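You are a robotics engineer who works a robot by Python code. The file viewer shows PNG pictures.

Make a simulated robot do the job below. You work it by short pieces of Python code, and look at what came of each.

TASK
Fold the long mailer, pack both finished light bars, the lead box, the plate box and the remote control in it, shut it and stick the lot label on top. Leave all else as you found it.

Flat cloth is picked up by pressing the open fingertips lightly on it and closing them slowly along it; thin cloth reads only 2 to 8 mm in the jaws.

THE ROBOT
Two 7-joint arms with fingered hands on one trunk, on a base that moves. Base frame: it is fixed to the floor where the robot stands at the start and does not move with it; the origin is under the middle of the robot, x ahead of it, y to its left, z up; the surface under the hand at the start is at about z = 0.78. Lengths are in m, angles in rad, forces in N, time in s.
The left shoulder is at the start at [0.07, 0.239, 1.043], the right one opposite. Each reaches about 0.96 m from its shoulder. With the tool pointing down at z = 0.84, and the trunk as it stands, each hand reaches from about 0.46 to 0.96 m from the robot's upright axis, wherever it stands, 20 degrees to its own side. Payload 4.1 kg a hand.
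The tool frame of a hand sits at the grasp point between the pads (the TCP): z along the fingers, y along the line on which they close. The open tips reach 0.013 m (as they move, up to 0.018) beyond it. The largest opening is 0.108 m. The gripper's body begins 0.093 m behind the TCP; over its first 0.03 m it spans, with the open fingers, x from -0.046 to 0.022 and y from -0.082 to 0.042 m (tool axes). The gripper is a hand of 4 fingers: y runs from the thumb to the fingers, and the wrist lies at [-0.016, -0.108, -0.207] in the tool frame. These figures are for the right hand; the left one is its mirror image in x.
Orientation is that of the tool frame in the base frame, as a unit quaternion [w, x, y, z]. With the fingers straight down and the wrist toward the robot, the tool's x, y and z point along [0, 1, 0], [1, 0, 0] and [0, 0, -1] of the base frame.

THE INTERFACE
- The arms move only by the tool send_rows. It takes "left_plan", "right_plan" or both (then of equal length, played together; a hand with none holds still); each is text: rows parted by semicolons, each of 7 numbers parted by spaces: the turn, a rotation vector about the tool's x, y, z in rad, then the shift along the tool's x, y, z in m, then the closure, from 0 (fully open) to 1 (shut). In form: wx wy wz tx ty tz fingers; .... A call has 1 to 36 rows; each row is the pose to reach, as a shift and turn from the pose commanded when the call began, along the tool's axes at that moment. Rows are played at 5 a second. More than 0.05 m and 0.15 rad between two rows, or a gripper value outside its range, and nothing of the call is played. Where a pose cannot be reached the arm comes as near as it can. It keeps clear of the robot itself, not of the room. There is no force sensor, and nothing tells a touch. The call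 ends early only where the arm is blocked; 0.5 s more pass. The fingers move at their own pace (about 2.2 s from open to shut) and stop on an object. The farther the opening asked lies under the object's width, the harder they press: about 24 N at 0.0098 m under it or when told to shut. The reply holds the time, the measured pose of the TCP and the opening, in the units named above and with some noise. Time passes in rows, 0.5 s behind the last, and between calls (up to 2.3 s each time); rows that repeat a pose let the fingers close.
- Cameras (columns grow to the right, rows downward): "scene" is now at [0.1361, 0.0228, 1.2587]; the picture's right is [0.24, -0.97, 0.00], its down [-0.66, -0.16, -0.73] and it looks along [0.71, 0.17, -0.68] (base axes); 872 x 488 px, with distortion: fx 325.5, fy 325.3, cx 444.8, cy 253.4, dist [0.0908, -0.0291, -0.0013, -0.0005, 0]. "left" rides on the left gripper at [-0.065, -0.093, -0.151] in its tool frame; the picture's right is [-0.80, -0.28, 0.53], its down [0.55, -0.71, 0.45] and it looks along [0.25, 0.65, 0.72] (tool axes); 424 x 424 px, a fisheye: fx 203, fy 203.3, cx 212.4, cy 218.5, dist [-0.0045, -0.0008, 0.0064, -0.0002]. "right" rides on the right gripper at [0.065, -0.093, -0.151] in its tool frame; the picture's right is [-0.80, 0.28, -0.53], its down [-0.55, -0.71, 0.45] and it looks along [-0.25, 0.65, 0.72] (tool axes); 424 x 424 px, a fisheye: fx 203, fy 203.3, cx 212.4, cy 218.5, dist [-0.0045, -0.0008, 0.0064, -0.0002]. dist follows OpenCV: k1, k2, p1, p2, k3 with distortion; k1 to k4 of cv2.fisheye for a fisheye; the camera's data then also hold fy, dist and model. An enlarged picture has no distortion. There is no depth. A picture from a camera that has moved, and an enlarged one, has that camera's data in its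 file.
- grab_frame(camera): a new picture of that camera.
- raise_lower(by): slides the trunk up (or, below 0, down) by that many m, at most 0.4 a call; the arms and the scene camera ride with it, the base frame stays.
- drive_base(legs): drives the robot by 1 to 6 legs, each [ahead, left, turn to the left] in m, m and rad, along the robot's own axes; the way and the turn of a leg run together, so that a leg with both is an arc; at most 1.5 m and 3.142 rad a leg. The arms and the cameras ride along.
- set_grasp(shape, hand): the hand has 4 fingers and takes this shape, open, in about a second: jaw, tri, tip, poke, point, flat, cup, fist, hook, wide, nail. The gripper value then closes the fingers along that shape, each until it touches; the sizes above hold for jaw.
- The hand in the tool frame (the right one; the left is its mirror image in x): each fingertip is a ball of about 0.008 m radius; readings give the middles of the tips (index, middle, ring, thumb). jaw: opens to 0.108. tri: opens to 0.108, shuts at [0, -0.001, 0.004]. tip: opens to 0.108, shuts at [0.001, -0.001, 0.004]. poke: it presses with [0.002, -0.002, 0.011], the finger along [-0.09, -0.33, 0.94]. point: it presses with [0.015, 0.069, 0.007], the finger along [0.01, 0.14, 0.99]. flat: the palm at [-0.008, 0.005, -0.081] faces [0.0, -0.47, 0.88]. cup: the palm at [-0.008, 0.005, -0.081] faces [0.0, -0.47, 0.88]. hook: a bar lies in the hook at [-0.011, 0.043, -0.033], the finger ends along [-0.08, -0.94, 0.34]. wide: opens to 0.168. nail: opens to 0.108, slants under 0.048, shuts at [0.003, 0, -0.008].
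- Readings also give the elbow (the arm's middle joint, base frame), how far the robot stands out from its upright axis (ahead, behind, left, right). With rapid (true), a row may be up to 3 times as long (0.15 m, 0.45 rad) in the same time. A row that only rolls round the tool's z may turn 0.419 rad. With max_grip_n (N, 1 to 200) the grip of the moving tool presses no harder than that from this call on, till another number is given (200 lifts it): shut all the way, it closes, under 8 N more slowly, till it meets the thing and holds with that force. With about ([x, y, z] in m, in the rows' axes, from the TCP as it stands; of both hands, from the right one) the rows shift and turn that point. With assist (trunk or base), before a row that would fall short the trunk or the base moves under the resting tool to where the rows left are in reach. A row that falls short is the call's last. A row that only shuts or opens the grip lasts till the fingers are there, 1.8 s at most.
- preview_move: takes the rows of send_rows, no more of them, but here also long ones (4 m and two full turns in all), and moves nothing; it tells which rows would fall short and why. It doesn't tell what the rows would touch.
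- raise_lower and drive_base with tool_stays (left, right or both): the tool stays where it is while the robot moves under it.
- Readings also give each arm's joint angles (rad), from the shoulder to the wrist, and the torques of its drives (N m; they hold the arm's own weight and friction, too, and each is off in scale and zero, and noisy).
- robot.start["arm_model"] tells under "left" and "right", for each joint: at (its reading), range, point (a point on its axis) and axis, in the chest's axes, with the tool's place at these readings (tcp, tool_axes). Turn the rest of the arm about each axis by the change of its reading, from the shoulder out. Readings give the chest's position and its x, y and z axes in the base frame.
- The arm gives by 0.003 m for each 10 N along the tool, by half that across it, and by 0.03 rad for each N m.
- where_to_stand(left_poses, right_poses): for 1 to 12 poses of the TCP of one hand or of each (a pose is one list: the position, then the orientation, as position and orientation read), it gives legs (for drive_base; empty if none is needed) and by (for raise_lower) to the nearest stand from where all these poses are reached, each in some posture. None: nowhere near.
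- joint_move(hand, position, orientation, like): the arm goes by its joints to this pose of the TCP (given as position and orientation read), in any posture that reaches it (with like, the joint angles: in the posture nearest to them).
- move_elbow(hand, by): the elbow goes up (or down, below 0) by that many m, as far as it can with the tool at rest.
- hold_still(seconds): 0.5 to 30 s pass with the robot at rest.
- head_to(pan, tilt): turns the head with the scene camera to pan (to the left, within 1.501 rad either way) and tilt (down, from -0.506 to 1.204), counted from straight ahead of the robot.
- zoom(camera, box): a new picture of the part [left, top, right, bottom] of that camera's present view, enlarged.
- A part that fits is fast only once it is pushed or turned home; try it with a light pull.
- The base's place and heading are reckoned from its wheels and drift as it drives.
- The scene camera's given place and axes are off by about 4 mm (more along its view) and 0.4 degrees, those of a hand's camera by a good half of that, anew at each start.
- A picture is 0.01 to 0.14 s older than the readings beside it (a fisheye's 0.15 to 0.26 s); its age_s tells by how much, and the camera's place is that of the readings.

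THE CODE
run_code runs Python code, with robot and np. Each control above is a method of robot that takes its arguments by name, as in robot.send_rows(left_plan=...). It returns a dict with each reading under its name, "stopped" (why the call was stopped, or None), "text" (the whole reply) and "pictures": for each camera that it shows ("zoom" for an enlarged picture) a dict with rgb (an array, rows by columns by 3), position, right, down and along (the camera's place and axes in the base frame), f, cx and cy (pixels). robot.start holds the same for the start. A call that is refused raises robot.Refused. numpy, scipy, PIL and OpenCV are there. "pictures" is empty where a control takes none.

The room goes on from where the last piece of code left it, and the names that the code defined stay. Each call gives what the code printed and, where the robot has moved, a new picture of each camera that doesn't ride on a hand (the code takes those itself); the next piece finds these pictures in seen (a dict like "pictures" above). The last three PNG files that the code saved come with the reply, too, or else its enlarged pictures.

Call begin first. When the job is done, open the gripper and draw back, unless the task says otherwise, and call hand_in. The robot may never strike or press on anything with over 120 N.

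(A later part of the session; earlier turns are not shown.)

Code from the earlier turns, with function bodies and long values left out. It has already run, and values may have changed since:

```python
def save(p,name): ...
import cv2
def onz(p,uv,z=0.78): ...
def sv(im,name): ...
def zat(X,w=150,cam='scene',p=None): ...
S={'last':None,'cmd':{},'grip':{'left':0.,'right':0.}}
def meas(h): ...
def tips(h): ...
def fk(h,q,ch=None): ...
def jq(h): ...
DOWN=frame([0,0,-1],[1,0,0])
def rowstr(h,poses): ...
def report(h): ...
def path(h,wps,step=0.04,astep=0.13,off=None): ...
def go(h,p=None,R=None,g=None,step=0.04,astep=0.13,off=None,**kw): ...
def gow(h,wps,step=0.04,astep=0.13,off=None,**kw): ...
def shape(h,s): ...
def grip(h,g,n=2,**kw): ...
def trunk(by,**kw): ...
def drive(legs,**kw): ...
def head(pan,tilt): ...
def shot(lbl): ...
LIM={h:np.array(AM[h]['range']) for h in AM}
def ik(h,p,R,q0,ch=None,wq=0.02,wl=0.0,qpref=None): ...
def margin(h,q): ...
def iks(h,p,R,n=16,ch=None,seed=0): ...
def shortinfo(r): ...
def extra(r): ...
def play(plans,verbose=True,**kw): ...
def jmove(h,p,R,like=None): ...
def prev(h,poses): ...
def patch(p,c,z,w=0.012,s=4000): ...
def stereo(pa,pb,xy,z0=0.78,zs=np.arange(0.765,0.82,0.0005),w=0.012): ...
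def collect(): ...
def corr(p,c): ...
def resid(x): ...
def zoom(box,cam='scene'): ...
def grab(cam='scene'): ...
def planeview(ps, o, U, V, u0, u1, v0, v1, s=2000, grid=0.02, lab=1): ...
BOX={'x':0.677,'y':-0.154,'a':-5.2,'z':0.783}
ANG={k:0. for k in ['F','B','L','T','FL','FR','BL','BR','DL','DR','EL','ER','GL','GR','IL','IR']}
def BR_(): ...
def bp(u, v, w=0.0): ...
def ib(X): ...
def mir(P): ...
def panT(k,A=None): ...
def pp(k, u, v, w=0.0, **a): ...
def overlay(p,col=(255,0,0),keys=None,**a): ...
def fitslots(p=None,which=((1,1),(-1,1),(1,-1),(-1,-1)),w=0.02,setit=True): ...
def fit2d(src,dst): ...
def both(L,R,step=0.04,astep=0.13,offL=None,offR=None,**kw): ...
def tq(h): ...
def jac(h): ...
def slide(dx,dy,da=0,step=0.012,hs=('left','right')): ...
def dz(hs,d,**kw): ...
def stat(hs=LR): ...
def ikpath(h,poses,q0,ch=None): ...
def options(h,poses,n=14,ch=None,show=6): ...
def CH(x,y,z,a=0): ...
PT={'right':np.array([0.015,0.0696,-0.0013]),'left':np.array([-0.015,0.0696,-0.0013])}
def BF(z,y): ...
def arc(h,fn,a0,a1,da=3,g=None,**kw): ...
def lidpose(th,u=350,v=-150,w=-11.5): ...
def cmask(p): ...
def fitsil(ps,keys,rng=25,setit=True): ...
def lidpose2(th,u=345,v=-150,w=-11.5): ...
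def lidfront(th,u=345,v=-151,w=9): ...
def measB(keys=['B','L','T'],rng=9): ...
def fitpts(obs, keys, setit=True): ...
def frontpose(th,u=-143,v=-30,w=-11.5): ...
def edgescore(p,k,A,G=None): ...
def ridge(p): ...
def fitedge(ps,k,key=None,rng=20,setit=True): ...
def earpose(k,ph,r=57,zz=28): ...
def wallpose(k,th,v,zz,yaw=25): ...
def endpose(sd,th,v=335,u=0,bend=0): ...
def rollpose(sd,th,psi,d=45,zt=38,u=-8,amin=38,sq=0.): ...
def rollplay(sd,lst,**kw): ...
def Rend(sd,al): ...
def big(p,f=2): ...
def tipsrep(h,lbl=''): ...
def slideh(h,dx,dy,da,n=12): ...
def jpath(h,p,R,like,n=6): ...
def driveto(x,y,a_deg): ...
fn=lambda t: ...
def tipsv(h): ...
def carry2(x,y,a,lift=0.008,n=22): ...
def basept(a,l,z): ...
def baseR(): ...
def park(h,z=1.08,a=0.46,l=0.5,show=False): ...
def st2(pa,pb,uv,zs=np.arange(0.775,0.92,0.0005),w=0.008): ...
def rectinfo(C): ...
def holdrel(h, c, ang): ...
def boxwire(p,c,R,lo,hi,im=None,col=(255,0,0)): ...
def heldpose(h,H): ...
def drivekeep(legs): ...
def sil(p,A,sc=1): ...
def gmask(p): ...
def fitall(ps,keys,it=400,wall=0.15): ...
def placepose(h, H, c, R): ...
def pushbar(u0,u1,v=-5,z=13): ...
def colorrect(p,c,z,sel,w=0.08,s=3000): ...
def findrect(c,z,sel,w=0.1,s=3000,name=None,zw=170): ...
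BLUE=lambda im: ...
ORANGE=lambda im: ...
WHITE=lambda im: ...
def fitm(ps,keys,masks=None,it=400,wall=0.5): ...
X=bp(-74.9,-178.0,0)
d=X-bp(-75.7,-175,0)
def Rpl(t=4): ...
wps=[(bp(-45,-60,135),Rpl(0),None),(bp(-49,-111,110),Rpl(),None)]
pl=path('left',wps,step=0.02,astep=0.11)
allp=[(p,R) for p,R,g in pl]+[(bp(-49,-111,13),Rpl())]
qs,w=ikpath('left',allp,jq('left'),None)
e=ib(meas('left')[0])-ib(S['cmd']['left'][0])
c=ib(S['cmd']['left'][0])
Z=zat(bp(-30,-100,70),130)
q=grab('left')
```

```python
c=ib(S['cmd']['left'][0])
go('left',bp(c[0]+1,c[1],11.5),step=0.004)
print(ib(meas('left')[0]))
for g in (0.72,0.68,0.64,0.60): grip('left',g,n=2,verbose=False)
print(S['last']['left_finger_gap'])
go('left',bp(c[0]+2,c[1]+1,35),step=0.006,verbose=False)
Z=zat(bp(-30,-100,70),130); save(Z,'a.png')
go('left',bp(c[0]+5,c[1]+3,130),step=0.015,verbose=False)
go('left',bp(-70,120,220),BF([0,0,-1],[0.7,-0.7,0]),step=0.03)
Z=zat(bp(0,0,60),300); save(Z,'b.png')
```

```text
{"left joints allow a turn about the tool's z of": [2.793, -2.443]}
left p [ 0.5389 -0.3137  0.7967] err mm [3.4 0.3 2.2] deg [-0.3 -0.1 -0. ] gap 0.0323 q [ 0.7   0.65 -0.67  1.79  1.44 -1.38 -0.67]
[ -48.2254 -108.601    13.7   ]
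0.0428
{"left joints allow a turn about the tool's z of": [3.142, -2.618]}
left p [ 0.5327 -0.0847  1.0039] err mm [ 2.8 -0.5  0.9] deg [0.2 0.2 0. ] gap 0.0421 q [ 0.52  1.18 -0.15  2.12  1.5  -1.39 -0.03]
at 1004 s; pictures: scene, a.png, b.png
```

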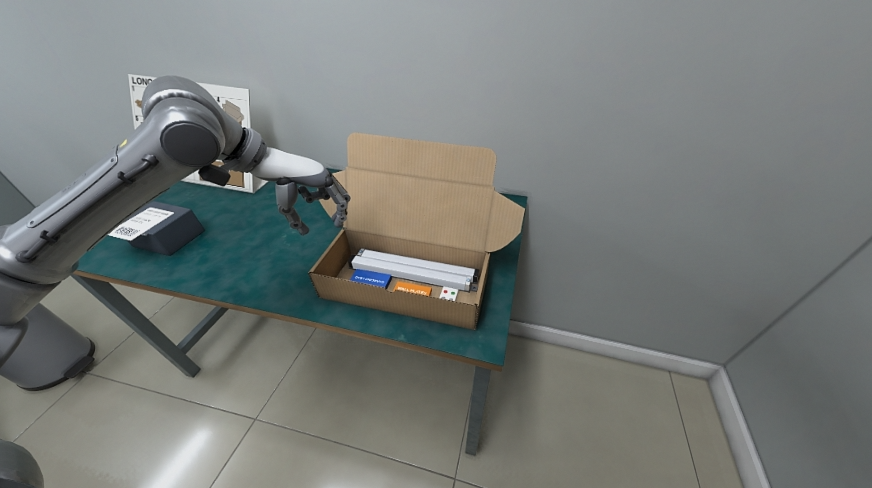

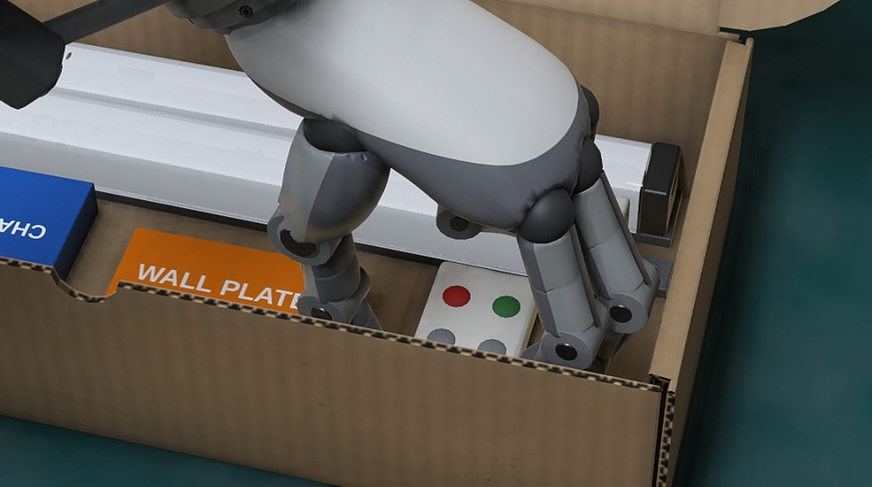

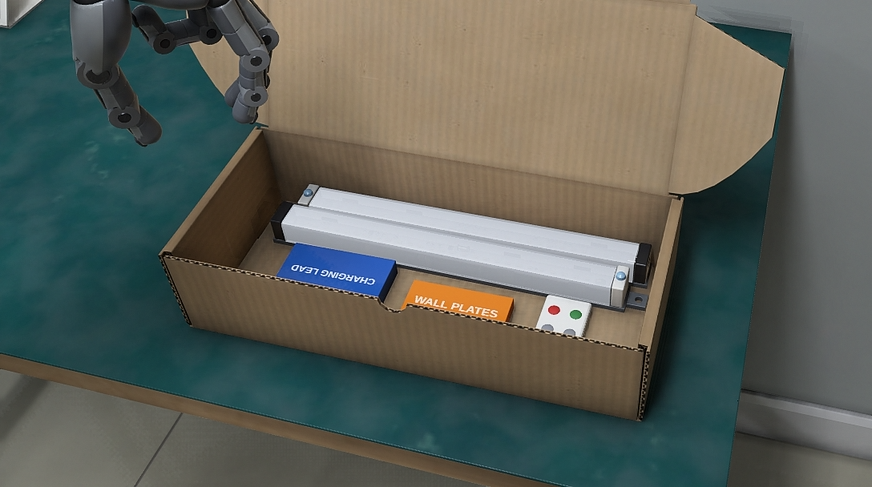

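```python
go('left',basept(0.48,0.47,1.08),baseR()@DOWN,0.0,max_grip_n=200)
shape('left','point')
trunk(0.10)
driveto(0.10,-0.17,0)
head(0.0,0.85)
Z=zat(bp(0,0,90),520); fitall(Z,['x','y','a','L'],wall=0.5); sv(overlay(Z),'a.png')
Z2=zat(bp(0,0,30),300); save(Z2,'b.png')
im=planeview([Z2],bp(0,0,7),BR_()[:,0],BR_()[:,1],-0.09,0.09,-0.19,0.19,s=2300,grid=0.01,lab=2); sv(im,'c.png')
print(S['last']['chest position'],PT,LIM['left'])
```

```text
{"left joints allow a turn about the tool's z of": [3.665, -2.094]}
left p [0.4414 0.052  1.0799] err mm [ 0.4  0.6 -0.1] deg [-0.1 -0.4  0. ] gap 0.0831 q [ 0.01  1.38  0.44  2.33  1.32 -1.53  0.68]
[0.0944, -0.1843, 0.002]
{'x': 0.5932, 'y': -0.213, 'a': -3.3, 'L': -19.4}
[0.0992, -0.1827, 1.2703] {'right': array([ 0.015 ,  0.0696, -0.0013]), 'left': array([-0.015 ,  0.0696, -0.0013])} [[-1.1519  2.9671]
 [-0.4014  2.5656]
 [-2.5656  2.5656]
 [ 0.0349  2.5133]
 [-2.8623  2.8623]
 [-2.0071  2.0071]
 [-3.002   3.002 ]]
at 1014 s; pictures: scene, a.png, b.png, c.png
```

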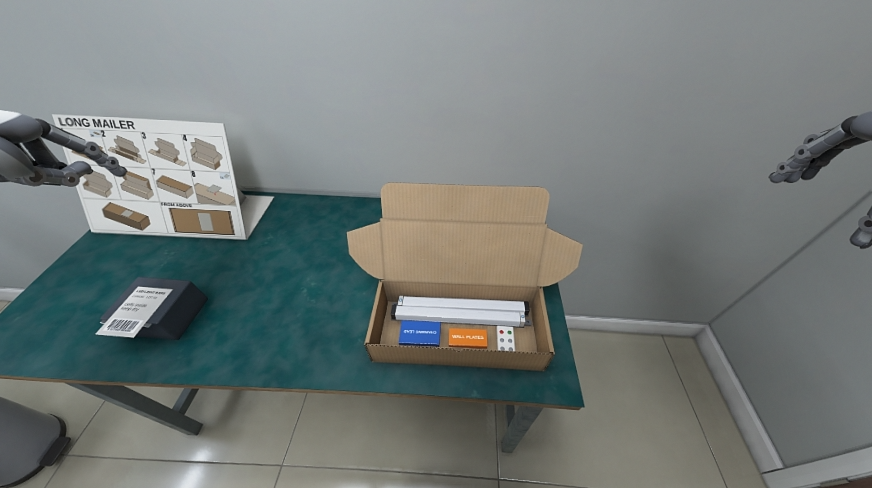

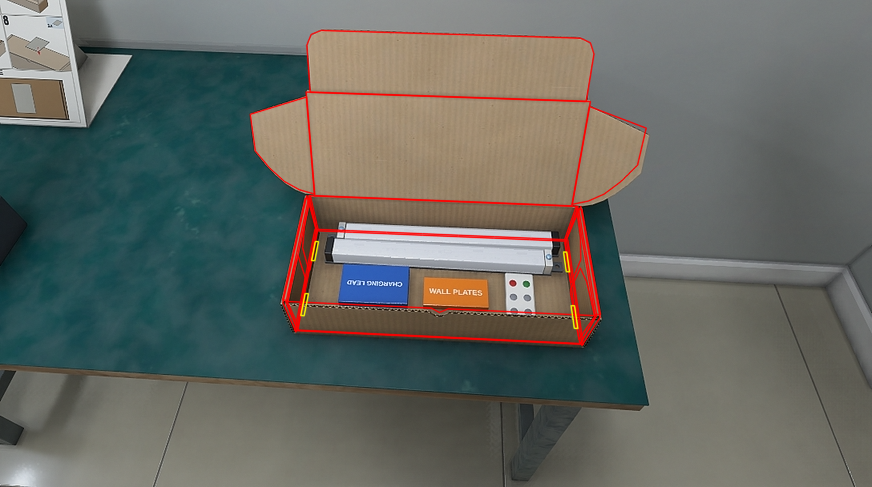

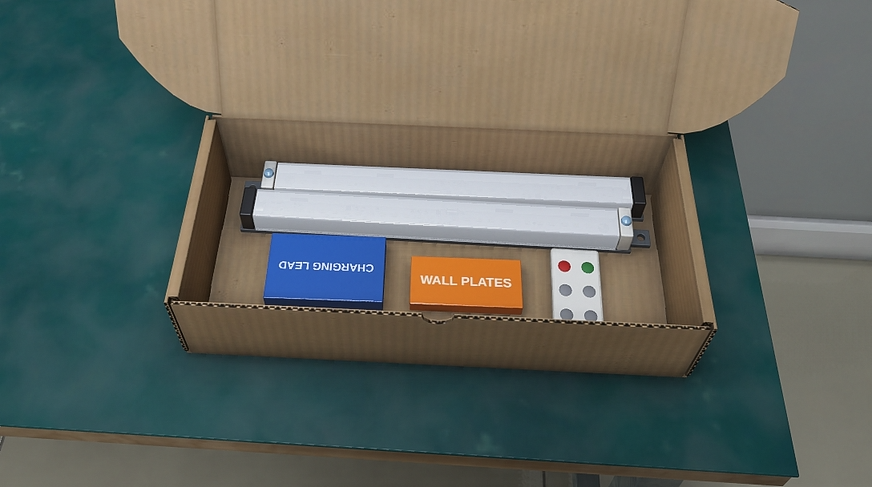

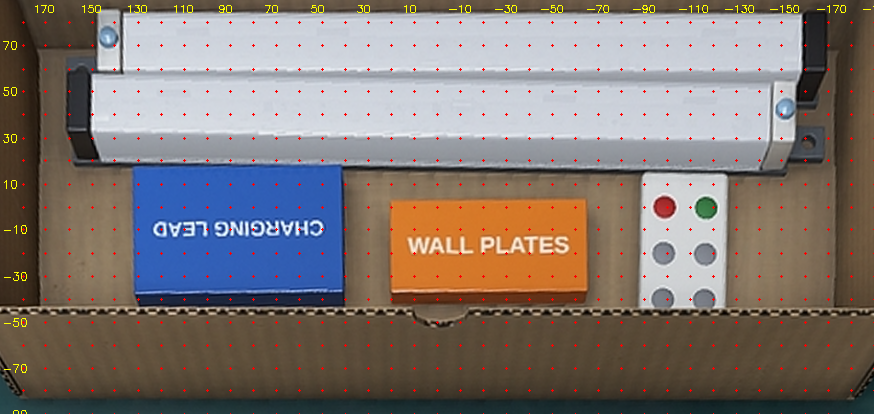

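```python
head(0.6,0.6)
p=grab(); Zb=zat([0.91,0.58,0.90],220,p=p); save(Zb,'a.png')
head(0.0,0.8)
Z=zat(bp(80,0,170),400); fitall(Z,['DL','DR','T','L'],wall=0.5)
def flap_pose(sd,D,L=-5,s=100,d=55,gap=0,yaw=15,roll=0,pitch=10):
    h='left' if sd>0 else 'right'
    X=pp('DL' if sd>0 else 'DR',159.5+s,sd*(172+d),-11.5-gap,**{'L':L,'DL':D,'DR':D})
    z=np.array([-np.sin(np.radians(yaw)),-sd*np.cos(np.radians(yaw)),-np.tan(np.radians(pitch))])
    y=np.array([np.cos(np.radians(roll)),0,-np.sin(np.radians(roll))])
    R=BF(z,y); return X-R@PT[h],R
def hold_pose(v,L=-5,r=40,lag=0):
    X=pp('T',309.5+r,v,-1.5,L=L,T=0); a=np.radians(L+lag)
    return X,BF([np.sin(a),0,-np.cos(a)],[1,0,0])
print(ib(flap_pose(1,0)[0]),ib(hold_pose(-60)[0]))
for roll in (0,45,90):
    for yaw in (10,-5):
        print('roll',roll,'yaw',yaw); options('left',[flap_pose(1,D,roll=roll,yaw=yaw) for D in (0,30,60,90,135)],n=10,show=2)
print('hold'); options('right',[hold_pose(-70,L=-20,r=110,lag=15),hold_pose(-70,L=-20,lag=15),hold_pose(-70,L=-5,lag=5)],n=10,show=3); print(jq('right'),jq('left'))
```

```text
{'DL': 0.0, 'DR': 17.7, 'T': -5.3, 'L': -18.7}
[ 32.4042 245.9088 167.8866] [100.3433 -60.     270.236 ]
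roll 0 yaw 10
m 0.51 [ 1.17  1.17 -1.94  1.48 -2.35 -0.89 -1.13] -> [ 1.1   1.17 -1.87  1.75 -2.18 -0.68 -1.42] elbow [0.43 0.35 1.26]
m 0.44 [ 0.24  1.   -0.45  1.76  2.38 -0.68  0.04] -> [ 0.26  1.07 -0.67  2.07  2.28 -0.33  0.14] elbow [0.27 0.36 1.07]
roll 0 yaw -5
m 0.64 [ 0.85  1.24 -1.58  1.66 -2.15 -0.63 -1.45] -> [ 0.68  1.18 -1.45  1.88 -1.86 -0.5  -1.91] elbow [0.37 0.38 1.21]
m 0.50 [ 0.68  1.24 -1.3   1.69 -2.36 -0.51 -1.3 ] -> [ 0.45  1.14 -1.09  1.9  -2.15 -0.29 -1.7 ] elbow [0.34 0.39 1.18]
roll 45 yaw 10
m 0.63 [ 0.28  0.75 -0.13  1.6  -1.5   1.29 -2.09] -> [ 0.22  0.7  -0.2   1.89 -1.66  1.21 -1.84] elbow [0.3  0.31 1.01]
m 0.63 [ 0.31  0.88 -0.3   1.61 -1.36  1.13 -2.11] -> [ 0.26  0.85 -0.36  1.89 -1.55  1.02 -1.83] elbow [0.3  0.34 1.05]
roll 45 yaw -5
m 0.44 [ 0.19  0.85 -0.22  1.81 -1.62  0.95 -1.78] -> [ 0.17  0.79 -0.29  2.07 -1.9   0.95 -1.46] elbow [0.26 0.34 1.03]
m 0.44 [ 0.22  0.93 -0.32  1.81 -1.56  0.85 -1.78] -> [ 0.2   0.87 -0.37  2.07 -1.88  0.86 -1.41] elbow [0.27 0.35 1.05]
roll 90 yaw 10
m 0.80 [ 1.17  1.17 -1.5   1.42 -0.68  1.1  -1.71] -> [ 1.21  1.16 -1.53  1.71 -0.79  0.88 -1.47] elbow [0.44 0.34 1.27]
m 0.57 [ 0.78  0.98 -0.75  1.35 -1.17  1.44 -1.47] -> [ 0.76  0.96 -0.77  1.65 -1.25  1.29 -1.2 ] elbow [0.42 0.33 1.15]
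roll 90 yaw -5
m 0.71 [ 0.68  1.03 -0.68  1.53 -1.25  1.24 -1.19] -> [ 0.68  1.01 -0.73  1.8  -1.38  1.12 -0.89] elbow [0.39 0.35 1.14]
m 0.71 [ 0.71  1.06 -0.73  1.53 -1.21  1.2  -1.2 ] -> [ 0.72  1.04 -0.78  1.8  -1.35  1.08 -0.9 ] elbow [0.39 0.35 1.15]
hold
m 0.58 [ 1.71  0.91 -1.54  1.59 -1.81  1.17 -1.95] -> [ 1.66  0.93 -1.57  1.93 -2.07  1.23 -1.59] elbow [ 0.52 -0.59  1.39]
m 0.58 [ 1.62  0.9  -1.41  1.59 -1.87  1.25 -1.98] -> [ 1.56  0.94 -1.45  1.93 -2.11  1.3  -1.64] elbow [ 0.52 -0.59  1.37]
m 0.44 [ 1.33  0.82 -0.96  1.61 -2.1   1.53 -2.1 ] -> [ 1.23  0.87 -1.    1.95 -2.25  1.57 -1.85] elbow [ 0.53 -0.6   1.28]
[ 0.075  1.304  0.497  2.402  1.337 -1.681  0.7  ] [ 0.023  1.379  0.44   2.332  1.318 -1.538  0.67 ]
at 1017 s; pictures: scene, a.png
```

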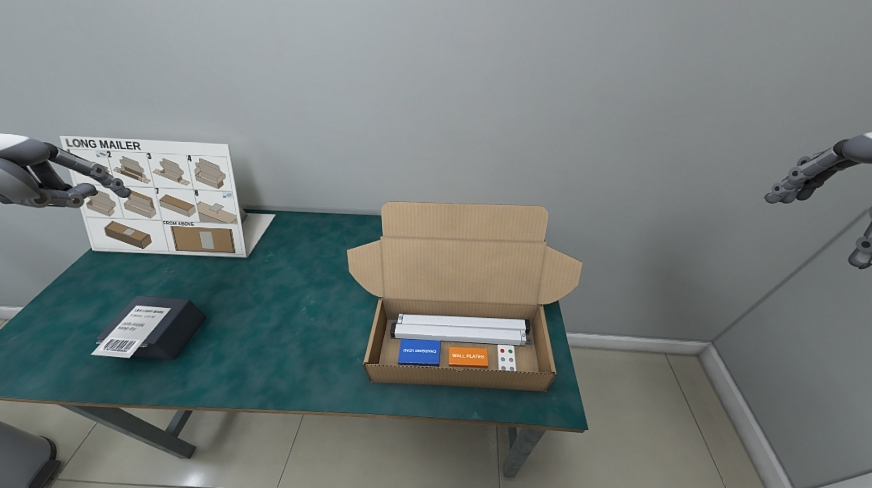

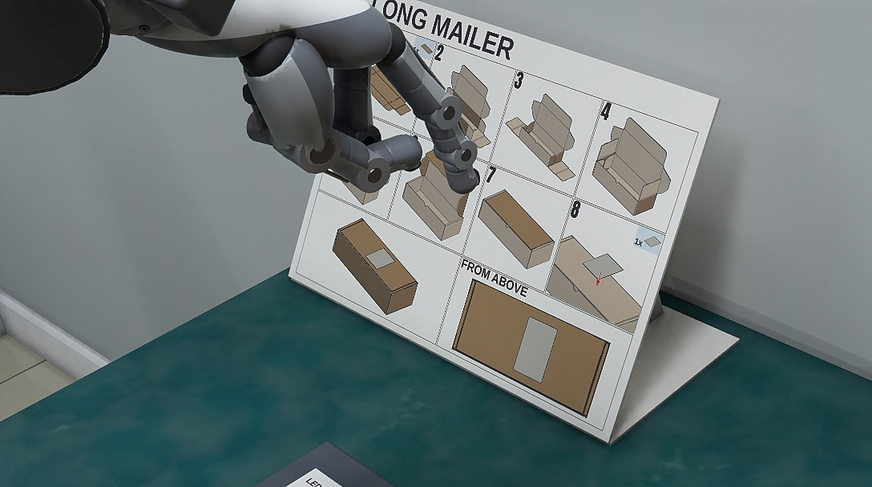

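```python
def hold_pose(v,L=-5,r=45,lag=0,side=0,T=0):
    X=pp('T',309.5+r,v,-1.5,L=L,T=T); a=np.radians(L+T+lag)
    return X,BF([np.sin(a),np.tan(np.radians(side)),-np.cos(a)],[np.cos(a),0,np.sin(a)])
qR=jq('right'); qL=jq('left')
for zc in (1.27,1.33,1.38):
    ch=CH(0.099,-0.183,zc,0)
    for side in (0,25):
        ps=[hold_pose(-70,L=-19,T=-4,r=115,lag=15,side=side),hold_pose(-70,L=-19,T=-4,lag=15,side=side),hold_pose(-70,L=-3,lag=5,side=side)]
        qs,w=ikpath('right',ps,ik('right',*ps[0],qR,ch)[0],ch); print(zc,'side',side,np.round(qs[0],2),np.round(qs[-1],2),np.round(w,3),round(min(margin('right',q).min() for q in qs),2))
    ps=[flap_pose(1,D,L=-3,roll=0,yaw=10,pitch=20) for D in (-10,30,60,90,135)]
    qs,w=ikpath('left',ps,ik('left',*ps[0],qL,ch)[0],ch); print(zc,'push',np.round(qs[0],2),np.round(qs[-1],2),np.round(w,3),round(min(margin('left',q).min() for q in qs),2))
```

```text
1.27 side 0 [ 1.15  0.68 -0.84  1.88  0.9  -1.77  1.23] [ 0.96  0.72 -0.95  2.26  0.59 -1.83  1.43] [0. 0.] 0.18
1.27 side 25 [ 0.88  0.65 -0.51  1.96  0.89 -1.6   1.25] [ 0.62  0.66 -0.59  2.3   0.56 -1.55  1.34] [0. 0.] 0.21
1.27 push [ 0.12  0.65 -0.06  1.91  1.65 -1.04  0.48] [-0.02  0.57 -0.16  2.2   1.38 -0.97  0.69] [0. 0.] 0.31
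1.33 side 0 [ 1.06  0.67 -0.9   1.87  0.8  -1.69  1.23] [ 0.86  0.7  -1.02  2.21  0.45 -1.74  1.42] [0. 0.] 0.27
1.33 side 25 [ 0.74  0.49 -0.43  1.92  0.71 -1.62  1.1 ] [ 0.45  0.49 -0.53  2.23  0.4  -1.52  1.14] [0. 0.] 0.28
1.33 push [ 0.11  0.5   0.01  1.78  1.59 -1.15  0.32] [-0.06  0.4  -0.1   2.07  1.37 -1.07  0.48] [0. 0.] 0.45
1.38 side 0 [ 0.86  0.48 -0.71  1.81  0.54 -1.77  1.04] [ 0.62  0.51 -0.86  2.11  0.21 -1.74  1.17] [0. 0.] 0.24
1.38 side 25 [ 0.74  0.65 -0.65  1.91  0.75 -1.38  1.23] [ 0.45  0.65 -0.72  2.17  0.37 -1.3   1.3 ] [0. 0.] 0.34
1.38 push [ 0.11  0.52 -0.07  1.64  1.66 -1.08  0.17] [-0.06  0.44 -0.17  1.94  1.45 -0.97  0.34] [0. 0.] 0.57
at 1017 s; pictures: none, as the robot has not moved
```

```python
trunk(0.07)
L0,T0_=ANG['L'],ANG['T']
pa=hold_pose(-70,L=L0,T=T0_,r=118,lag=14,side=22); pb=hold_pose(-70,L=L0,T=T0_,r=45,lag=14,side=22)
print(pa[0],pb[0],meas('right')[0])
gow('right',[(pa[0]+[-0.05,-0.1,0.04],pa[1],0.35),(pa[0],pa[1],0.35)],max_grip_n=200)
Z=zat(bp(120,-40,250),260); sv(overlay(Z,keys=['L','T']),'a.png')
q=grab('right'); sv(cv2.resize(q['rgb'],(848,848)),'b.png')
```

```text
[ 0.7702 -0.2933  1.1117] [ 0.7388 -0.2915  1.0459] [ 0.5546 -0.6395  1.2592]
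{"right joints allow a turn about the tool's z of": [2.618, -2.967]}
right p [ 0.7655 -0.2923  1.1113] err mm [-4.7  1.  -0.4] deg [ 0.1  0.2 -0. ] gap 0.0707 q [ 0.82  0.67 -0.62  1.95  0.84 -1.52  1.25]
at 1021 s; pictures: scene, a.png, b.png
```

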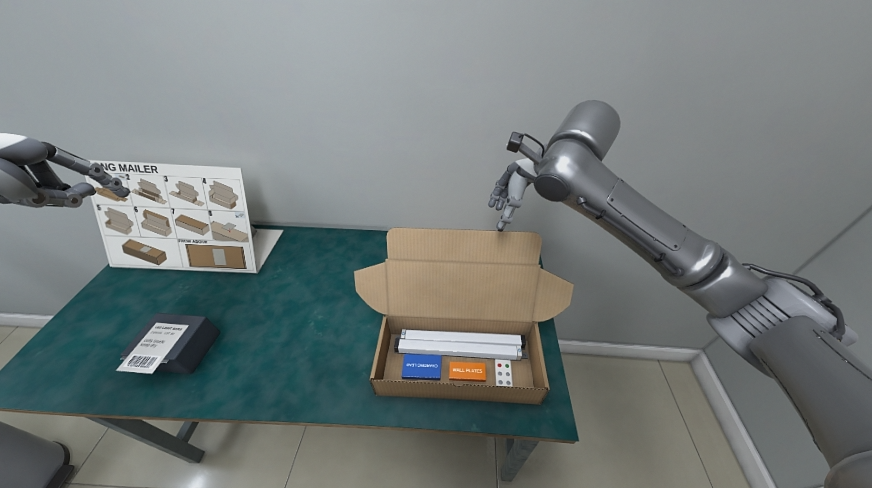

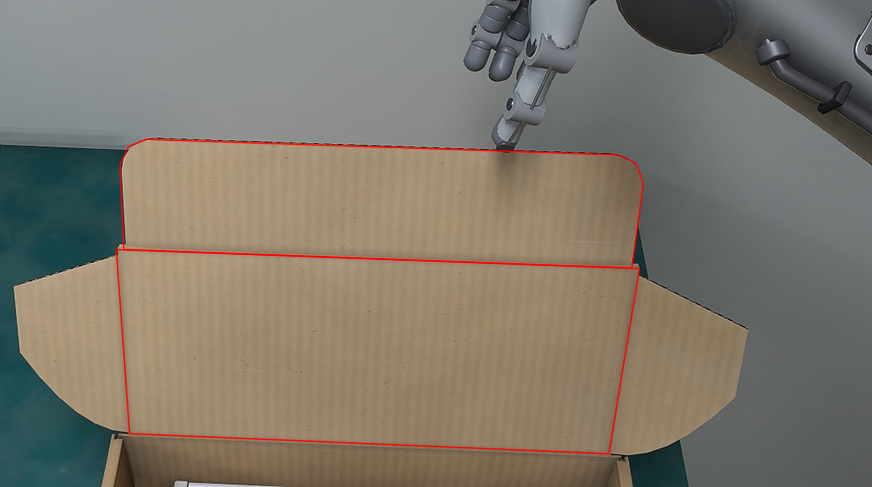

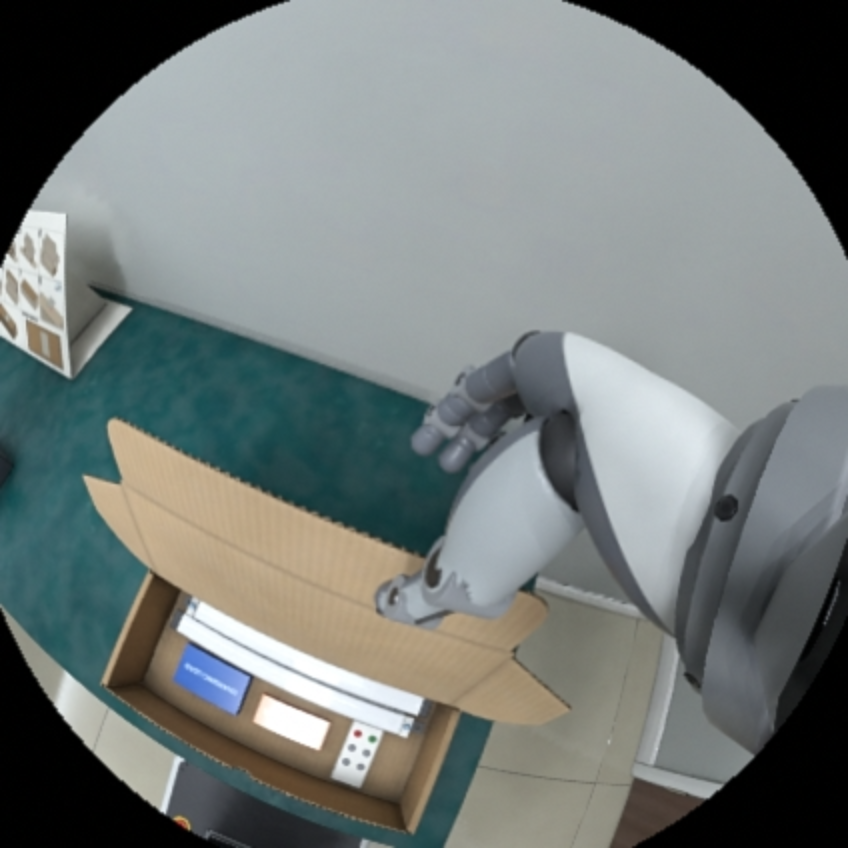

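```python
ANG['L']=-21;ANG['T']=-1
pb=hold_pose(-70,L=-21,T=-1,r=45,lag=13,side=22)
go('right',*pb,0.35,step=0.015)
for g in (0.6,0.8,0.9,0.95): grip('right',g,n=2,verbose=False)
grip('right',1.0,n=3,max_grip_n=12)
arc('right',lambda a:hold_pose(-70,L=a,T=0,r=45,lag=13+(a+21)*(-5/18),side=22),-21,-3,da=3)
Z=zat(bp(80,0,170),400); fitedge(Z,'T',key='L',rng=25); sv(overlay(Z),'a.png')
q=grab('right'); sv(cv2.resize(q['rgb'],(848,848)),'b.png')
```

```text
{"right joints allow a turn about the tool's z of": [1.92, -3.84]}
right p [ 0.7449 -0.2939  1.048 ] err mm [ 1.8 -2.1  3.7] deg [-0.1  0.  -0.1] gap 0.0707 q [ 0.69  0.66 -0.67  1.98  0.71 -1.43  1.25]
{"right joints allow a turn about the tool's z of": [1.92, -3.84]}
right p [ 0.745  -0.2941  1.0479] err mm [ 1.9 -2.3  3.6] deg [-0.1  0.  -0.1] gap 0.0031 q [ 0.69  0.66 -0.67  1.98  0.72 -1.43  1.25]
{"right joints allow a turn about the tool's z of": [0.698, -1.222]}
right p [ 0.686  -0.291   1.0608] err mm [ 2.8 -2.7  1.9] deg [ 0.3 -0.2 -0.3] gap 0.0033 q [ 0.52  0.68 -0.72  2.26  0.36 -1.41  1.33]
L -3.5 score 16.2 median 1.9
at 1033 s; pictures: scene, a.png, b.png
```

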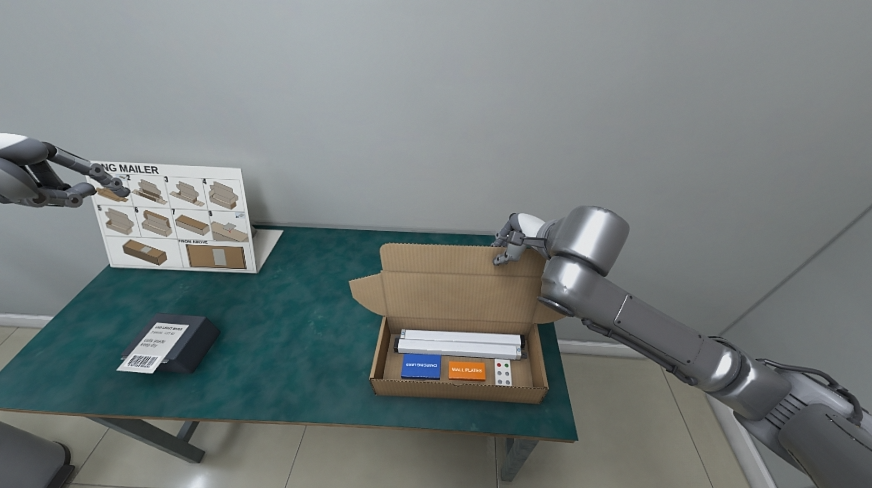

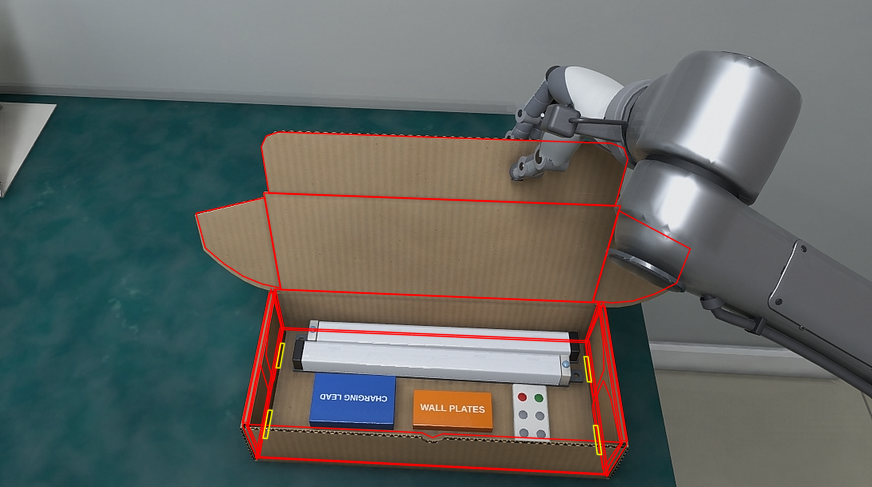

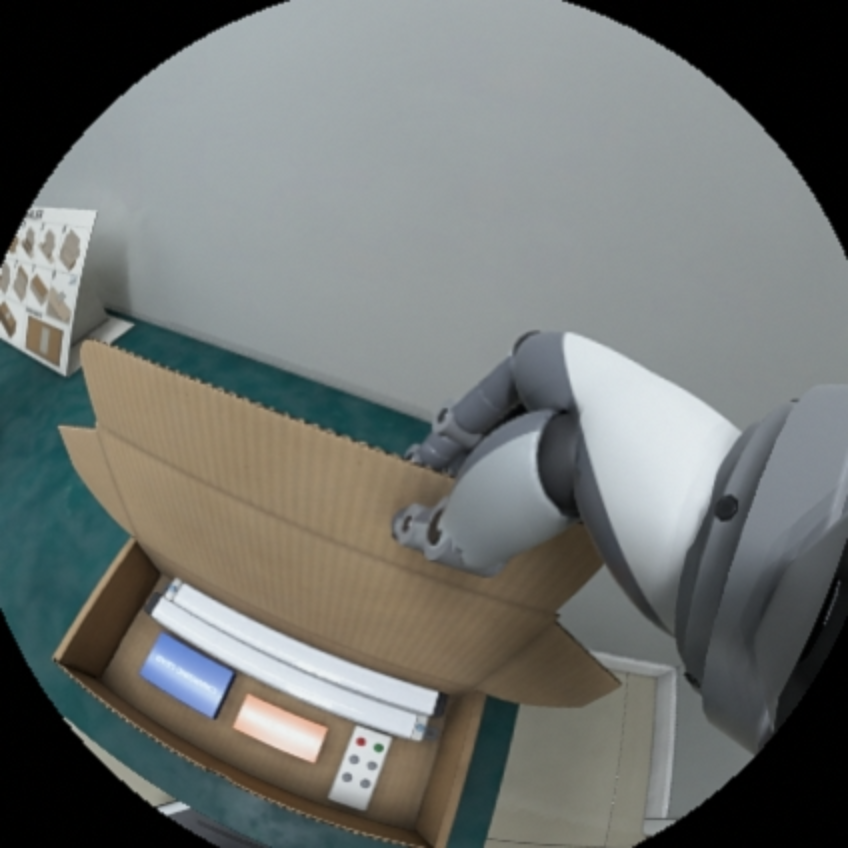

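```python
def FP(sd,D,**k): return flap_pose(sd,D,**{**dict(L=ANG['L'],s=100,d=57,roll=0,yaw=12,pitch=20),**k})
pa=FP(1,0,d=130,gap=14); pb=FP(1,0,gap=12)
pl=path('left',[(pa[0]+[-0.03,0.06,0.08],pa[1],0),(pa[0],pa[1],0)])
print(prev('left',pl))
play({'left':pl})
go('left',*pb,step=0.015)
Z=zat(bp(70,210,180),200); save(Z,'a.png')
arc('left',lambda D:FP(1,D),0,45,da=5)
Z=zat(bp(70,210,180),200); fitedge(Z,'DL',rng=1,setit=False); ANG['DL']=45; sv(overlay(Z,keys=['L','DL','T']),'b.png')
```

```text
every row is in reach
left fingertips at the last pose, as now bent (base frame): [[0.72, 0.081, 0.963], [0.663, 0.163, 0.964], [0.663, 0.176, 0.951], [0.695, 0.117, 0.971]]
{"left joints allow a turn about the tool's z of": [1.222, -2.793]}
left p [0.6529 0.1011 0.9514] err mm [-1.4 -1.7 -0.8] deg [-0.2 -0.2 -0.3] gap 0.0002 q [ 0.16  0.6   0.08  1.58  1.76 -1.26  0.16]
{"left joints allow a turn about the tool's z of": [1.571, -2.967]}
left p [0.6478 0.0295 0.9529] err mm [-0.3 -0.5  0.5] deg [-0.3 -0.  -0.2] gap 0.0002 q [ 0.12  0.52  0.    1.74  1.63 -1.17  0.29]
{"left joints allow a turn about the tool's z of": [2.094, -3.316]}
left p [0.595  0.0228 0.9581] err mm [ 2.3 -0.8  0.9] deg [-0.1 -0.   0.1] gap 0.1036 q [-0.01  0.53  0.01  1.92  1.61 -1.14  0.34]
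DL 1.0261920729442409 score 2.2 median 1.9
at 1040 s; pictures: scene, a.png, b.png
```

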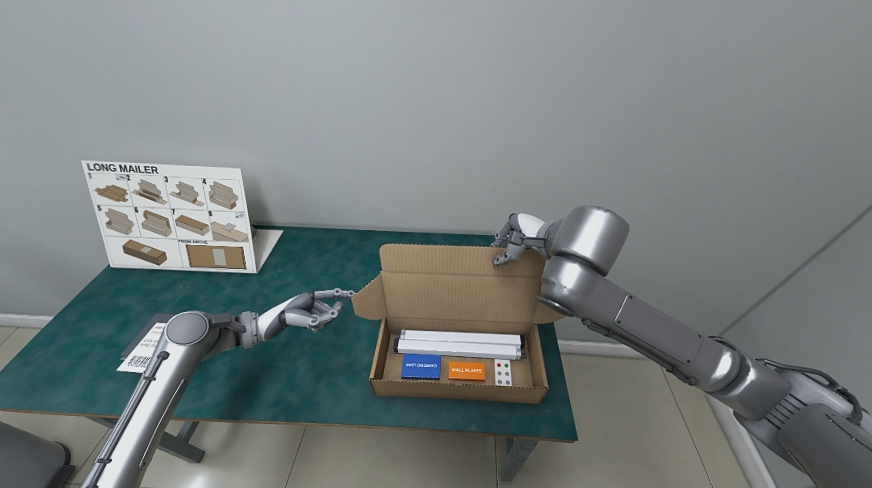

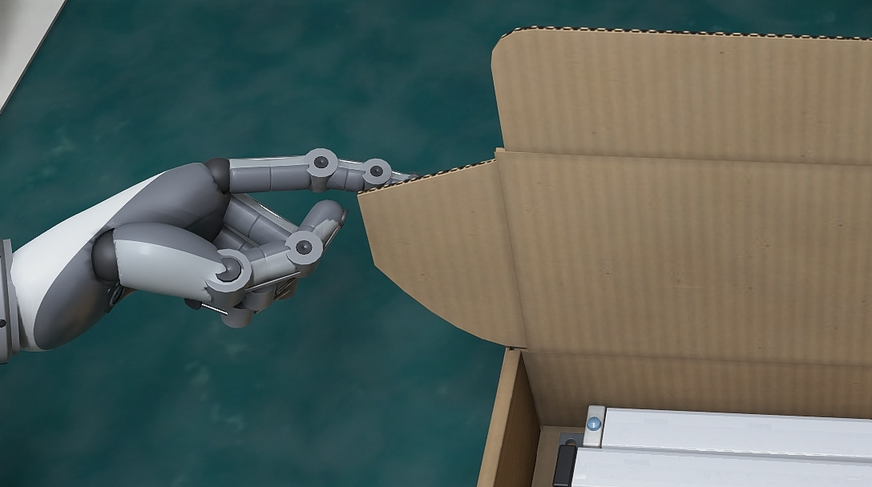

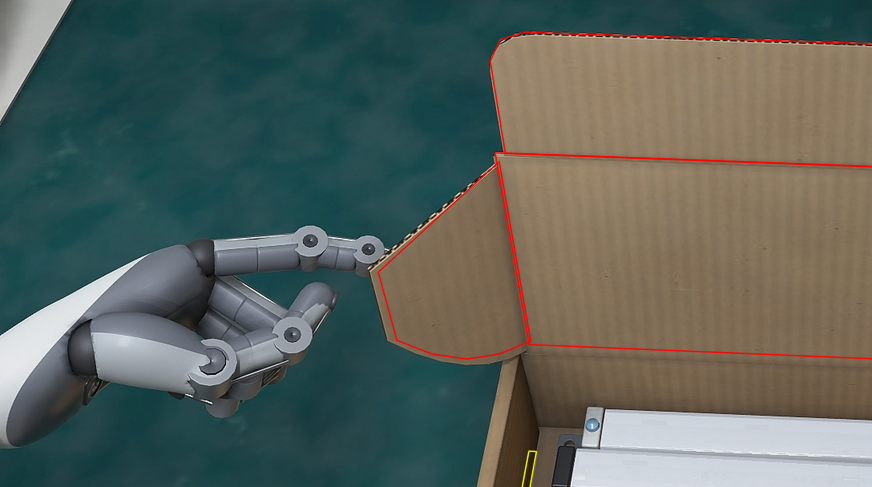

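```python
arc('left',lambda D:FP(1,D),45,125,da=5)
Z=zat(bp(60,170,180),200); ANG['DL']=125; sv(overlay(Z,keys=['L','DL','T']),'a.png')
arc('left',lambda D:FP(1,D),125,62,da=6)
Z=zat(bp(60,170,180),200); ANG['DL']=84; sv(overlay(Z,keys=['L','DL','T']),'b.png'); save(Z,'c.png')
```

```text
{"left joints allow a turn about the tool's z of": [3.316, -3.316]}
left p [ 0.5702 -0.0476  0.9598] err mm [ 0.8 -0.5  0.9] deg [-0.2 -0.1  0. ] gap 0.0003 q [-0.06  0.45 -0.11  2.06  1.44 -1.06  0.45]
{"left joints allow a turn about the tool's z of": [2.967, -3.316]}
left p [0.5792 0.011  0.9598] err mm [-0.4 -1.5  1.5] deg [-0.3 -0.1 -0.2] gap 0.1039 q [-0.04  0.52 -0.    1.96  1.59 -1.13  0.36]
at 1047 s; pictures: scene, a.png, b.png, c.png
```

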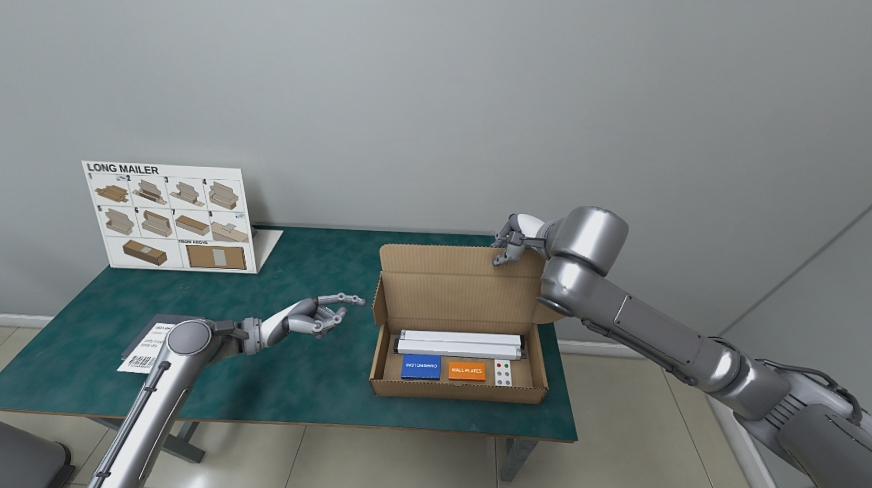

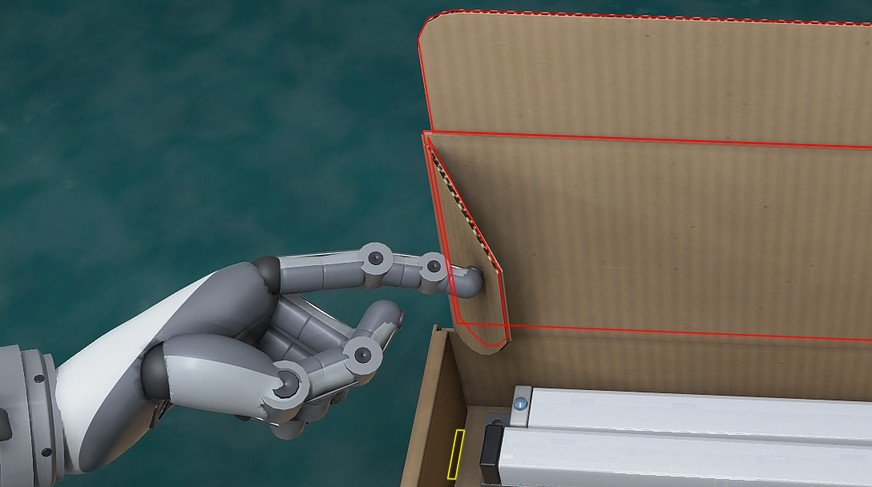

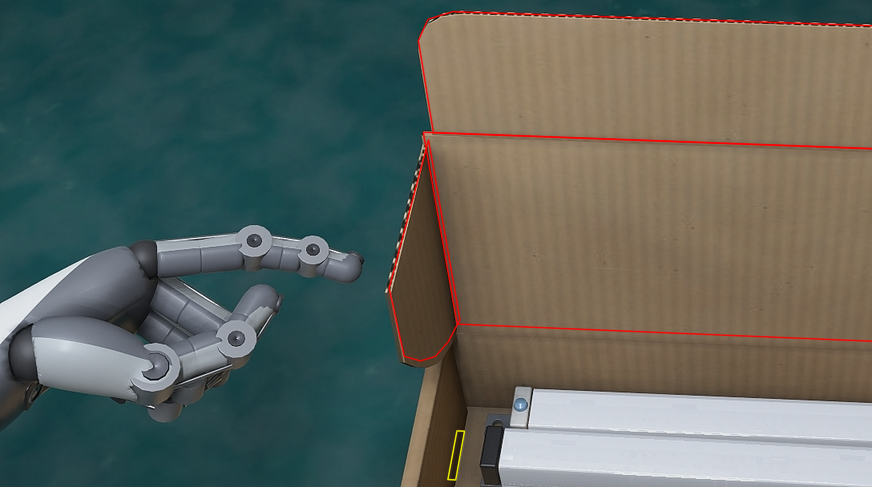

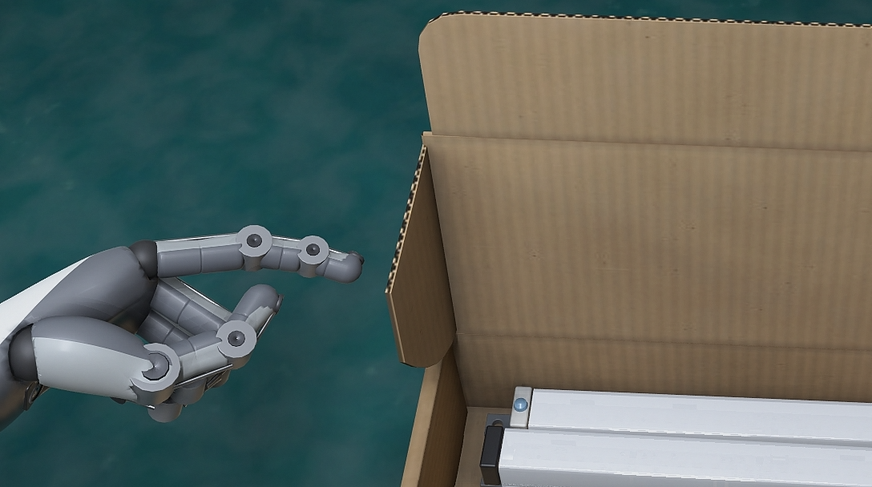

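```python
arc('left',lambda D:FP(1,D),62,120,da=7,verbose=False)
arc('left',lambda D:FP(1,D),120,134,da=3.5)
arc('left',lambda D:FP(1,D),134,65,da=6,verbose=False)
Z=zat(bp(60,170,160),130); ANG['DL']=90; sv(overlay(Z,keys=['L','DL','T','EL','IL']),'b.png'); save(Z,'c.png'); fitedge(Z,'DL',rng=10,setit=False)
```

```text
{"left joints allow a turn about the tool's z of": [3.316, -3.316]}
left p [ 0.5721 -0.0545  0.9594] err mm [-1.3  0.8  0.9] deg [-0.2 -0.1  0.1] gap 0.1035 q [-0.05  0.44 -0.12  2.06  1.41 -1.06  0.46]
DL 95.0 score 10.1 median 2.9
at 1054 s; pictures: scene, b.png, c.png
```

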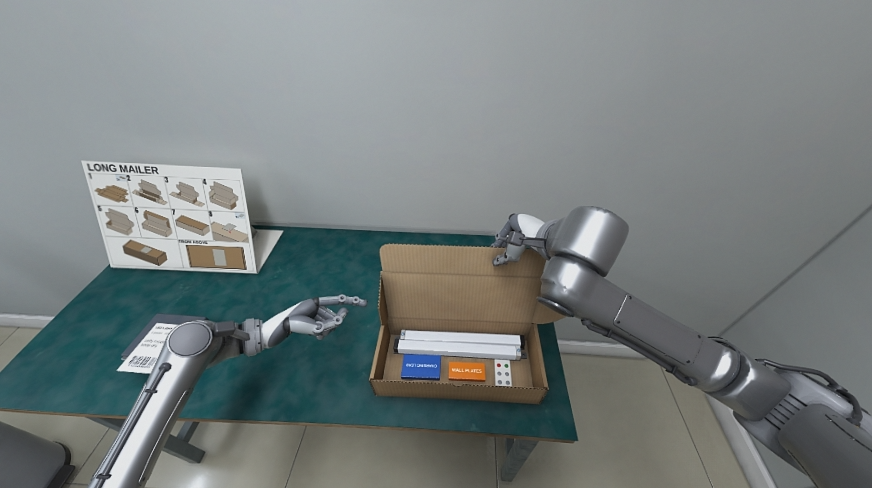

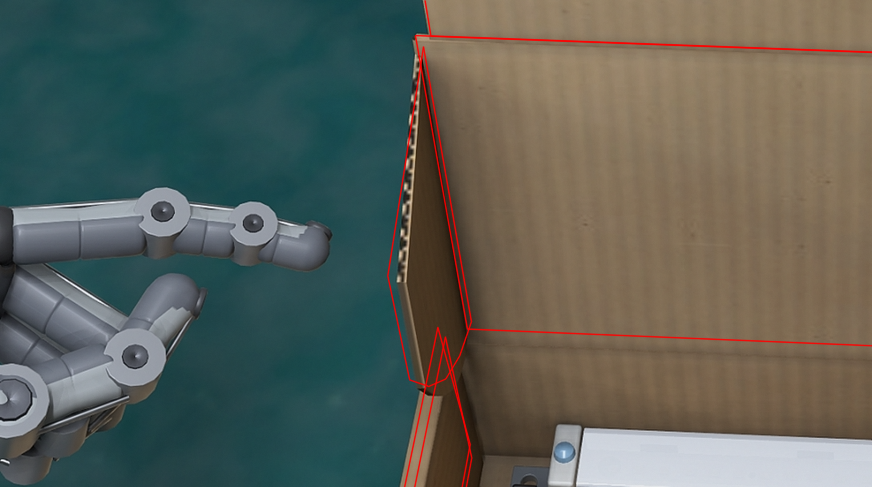

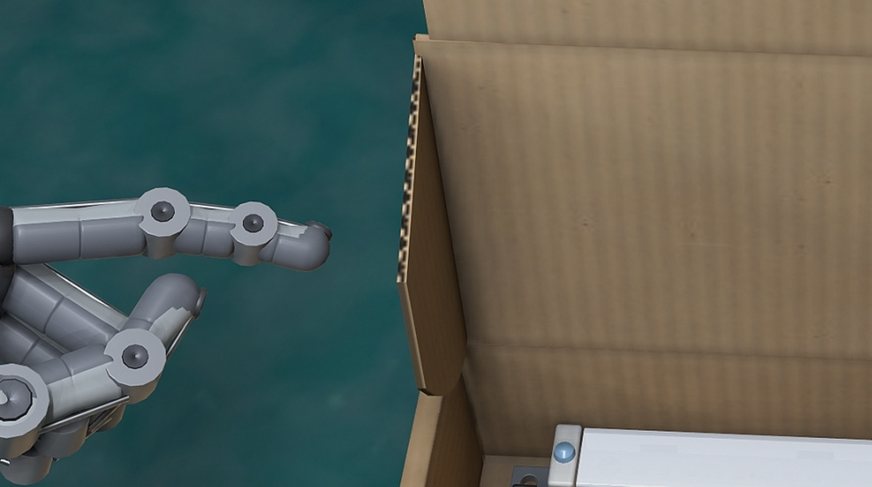

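```python
ANG['DL']=95
P,R=S['cmd']['left']
go('left',P+[-0.02,0.08,0.04],verbose=False)
go('left',bp(40,260,345),BF([0.1,-0.6,-0.8],[1,0,0]),step=0.035)
shape('left','jaw')
pa=hold_pose(90,L=-3.5,T=0,r=120,lag=8,side=-22); pb=hold_pose(90,L=-3.5,T=0,r=45,lag=8,side=-22)
gow('left',[(pa[0]+[0,0.02,0.02],pa[1],0.45),(pa[0],pa[1],0.45)])
go('left',*pb,0.45,step=0.015)
Z=zat(bp(80,0,220),360); save(Z,'a.png')
```

```text
{"left joints allow a turn about the tool's z of": [4.014, -1.745]}
left p [0.6472 0.0466 1.1322] err mm [-0.9  2.3  4.2] deg [-0.   0.2 -0.1] gap 0.0001 q [ 0.22  0.76 -0.07  2.39  0.92 -1.31  1.  ]
{"left joints allow a turn about the tool's z of": [4.363, -1.571]}
left p [ 0.7021 -0.1255  1.1337] err mm [1.5 3.5 0.3] deg [ 0.1 -0.1 -0.1] gap 0.0595 q [ 0.69  0.53 -0.61  2.23  0.52 -1.59  1.2 ]
{"left joints allow a turn about the tool's z of": [4.363, -0.698]}
left p [ 0.6954 -0.1283  1.06  ] err mm [1.4 0.4 1.3] deg [ 0.2 -0.2 -0.2] gap 0.0595 q [ 0.55  0.51 -0.69  2.18  0.38 -1.44  1.16]
at 1062 s; pictures: scene, a.png
```

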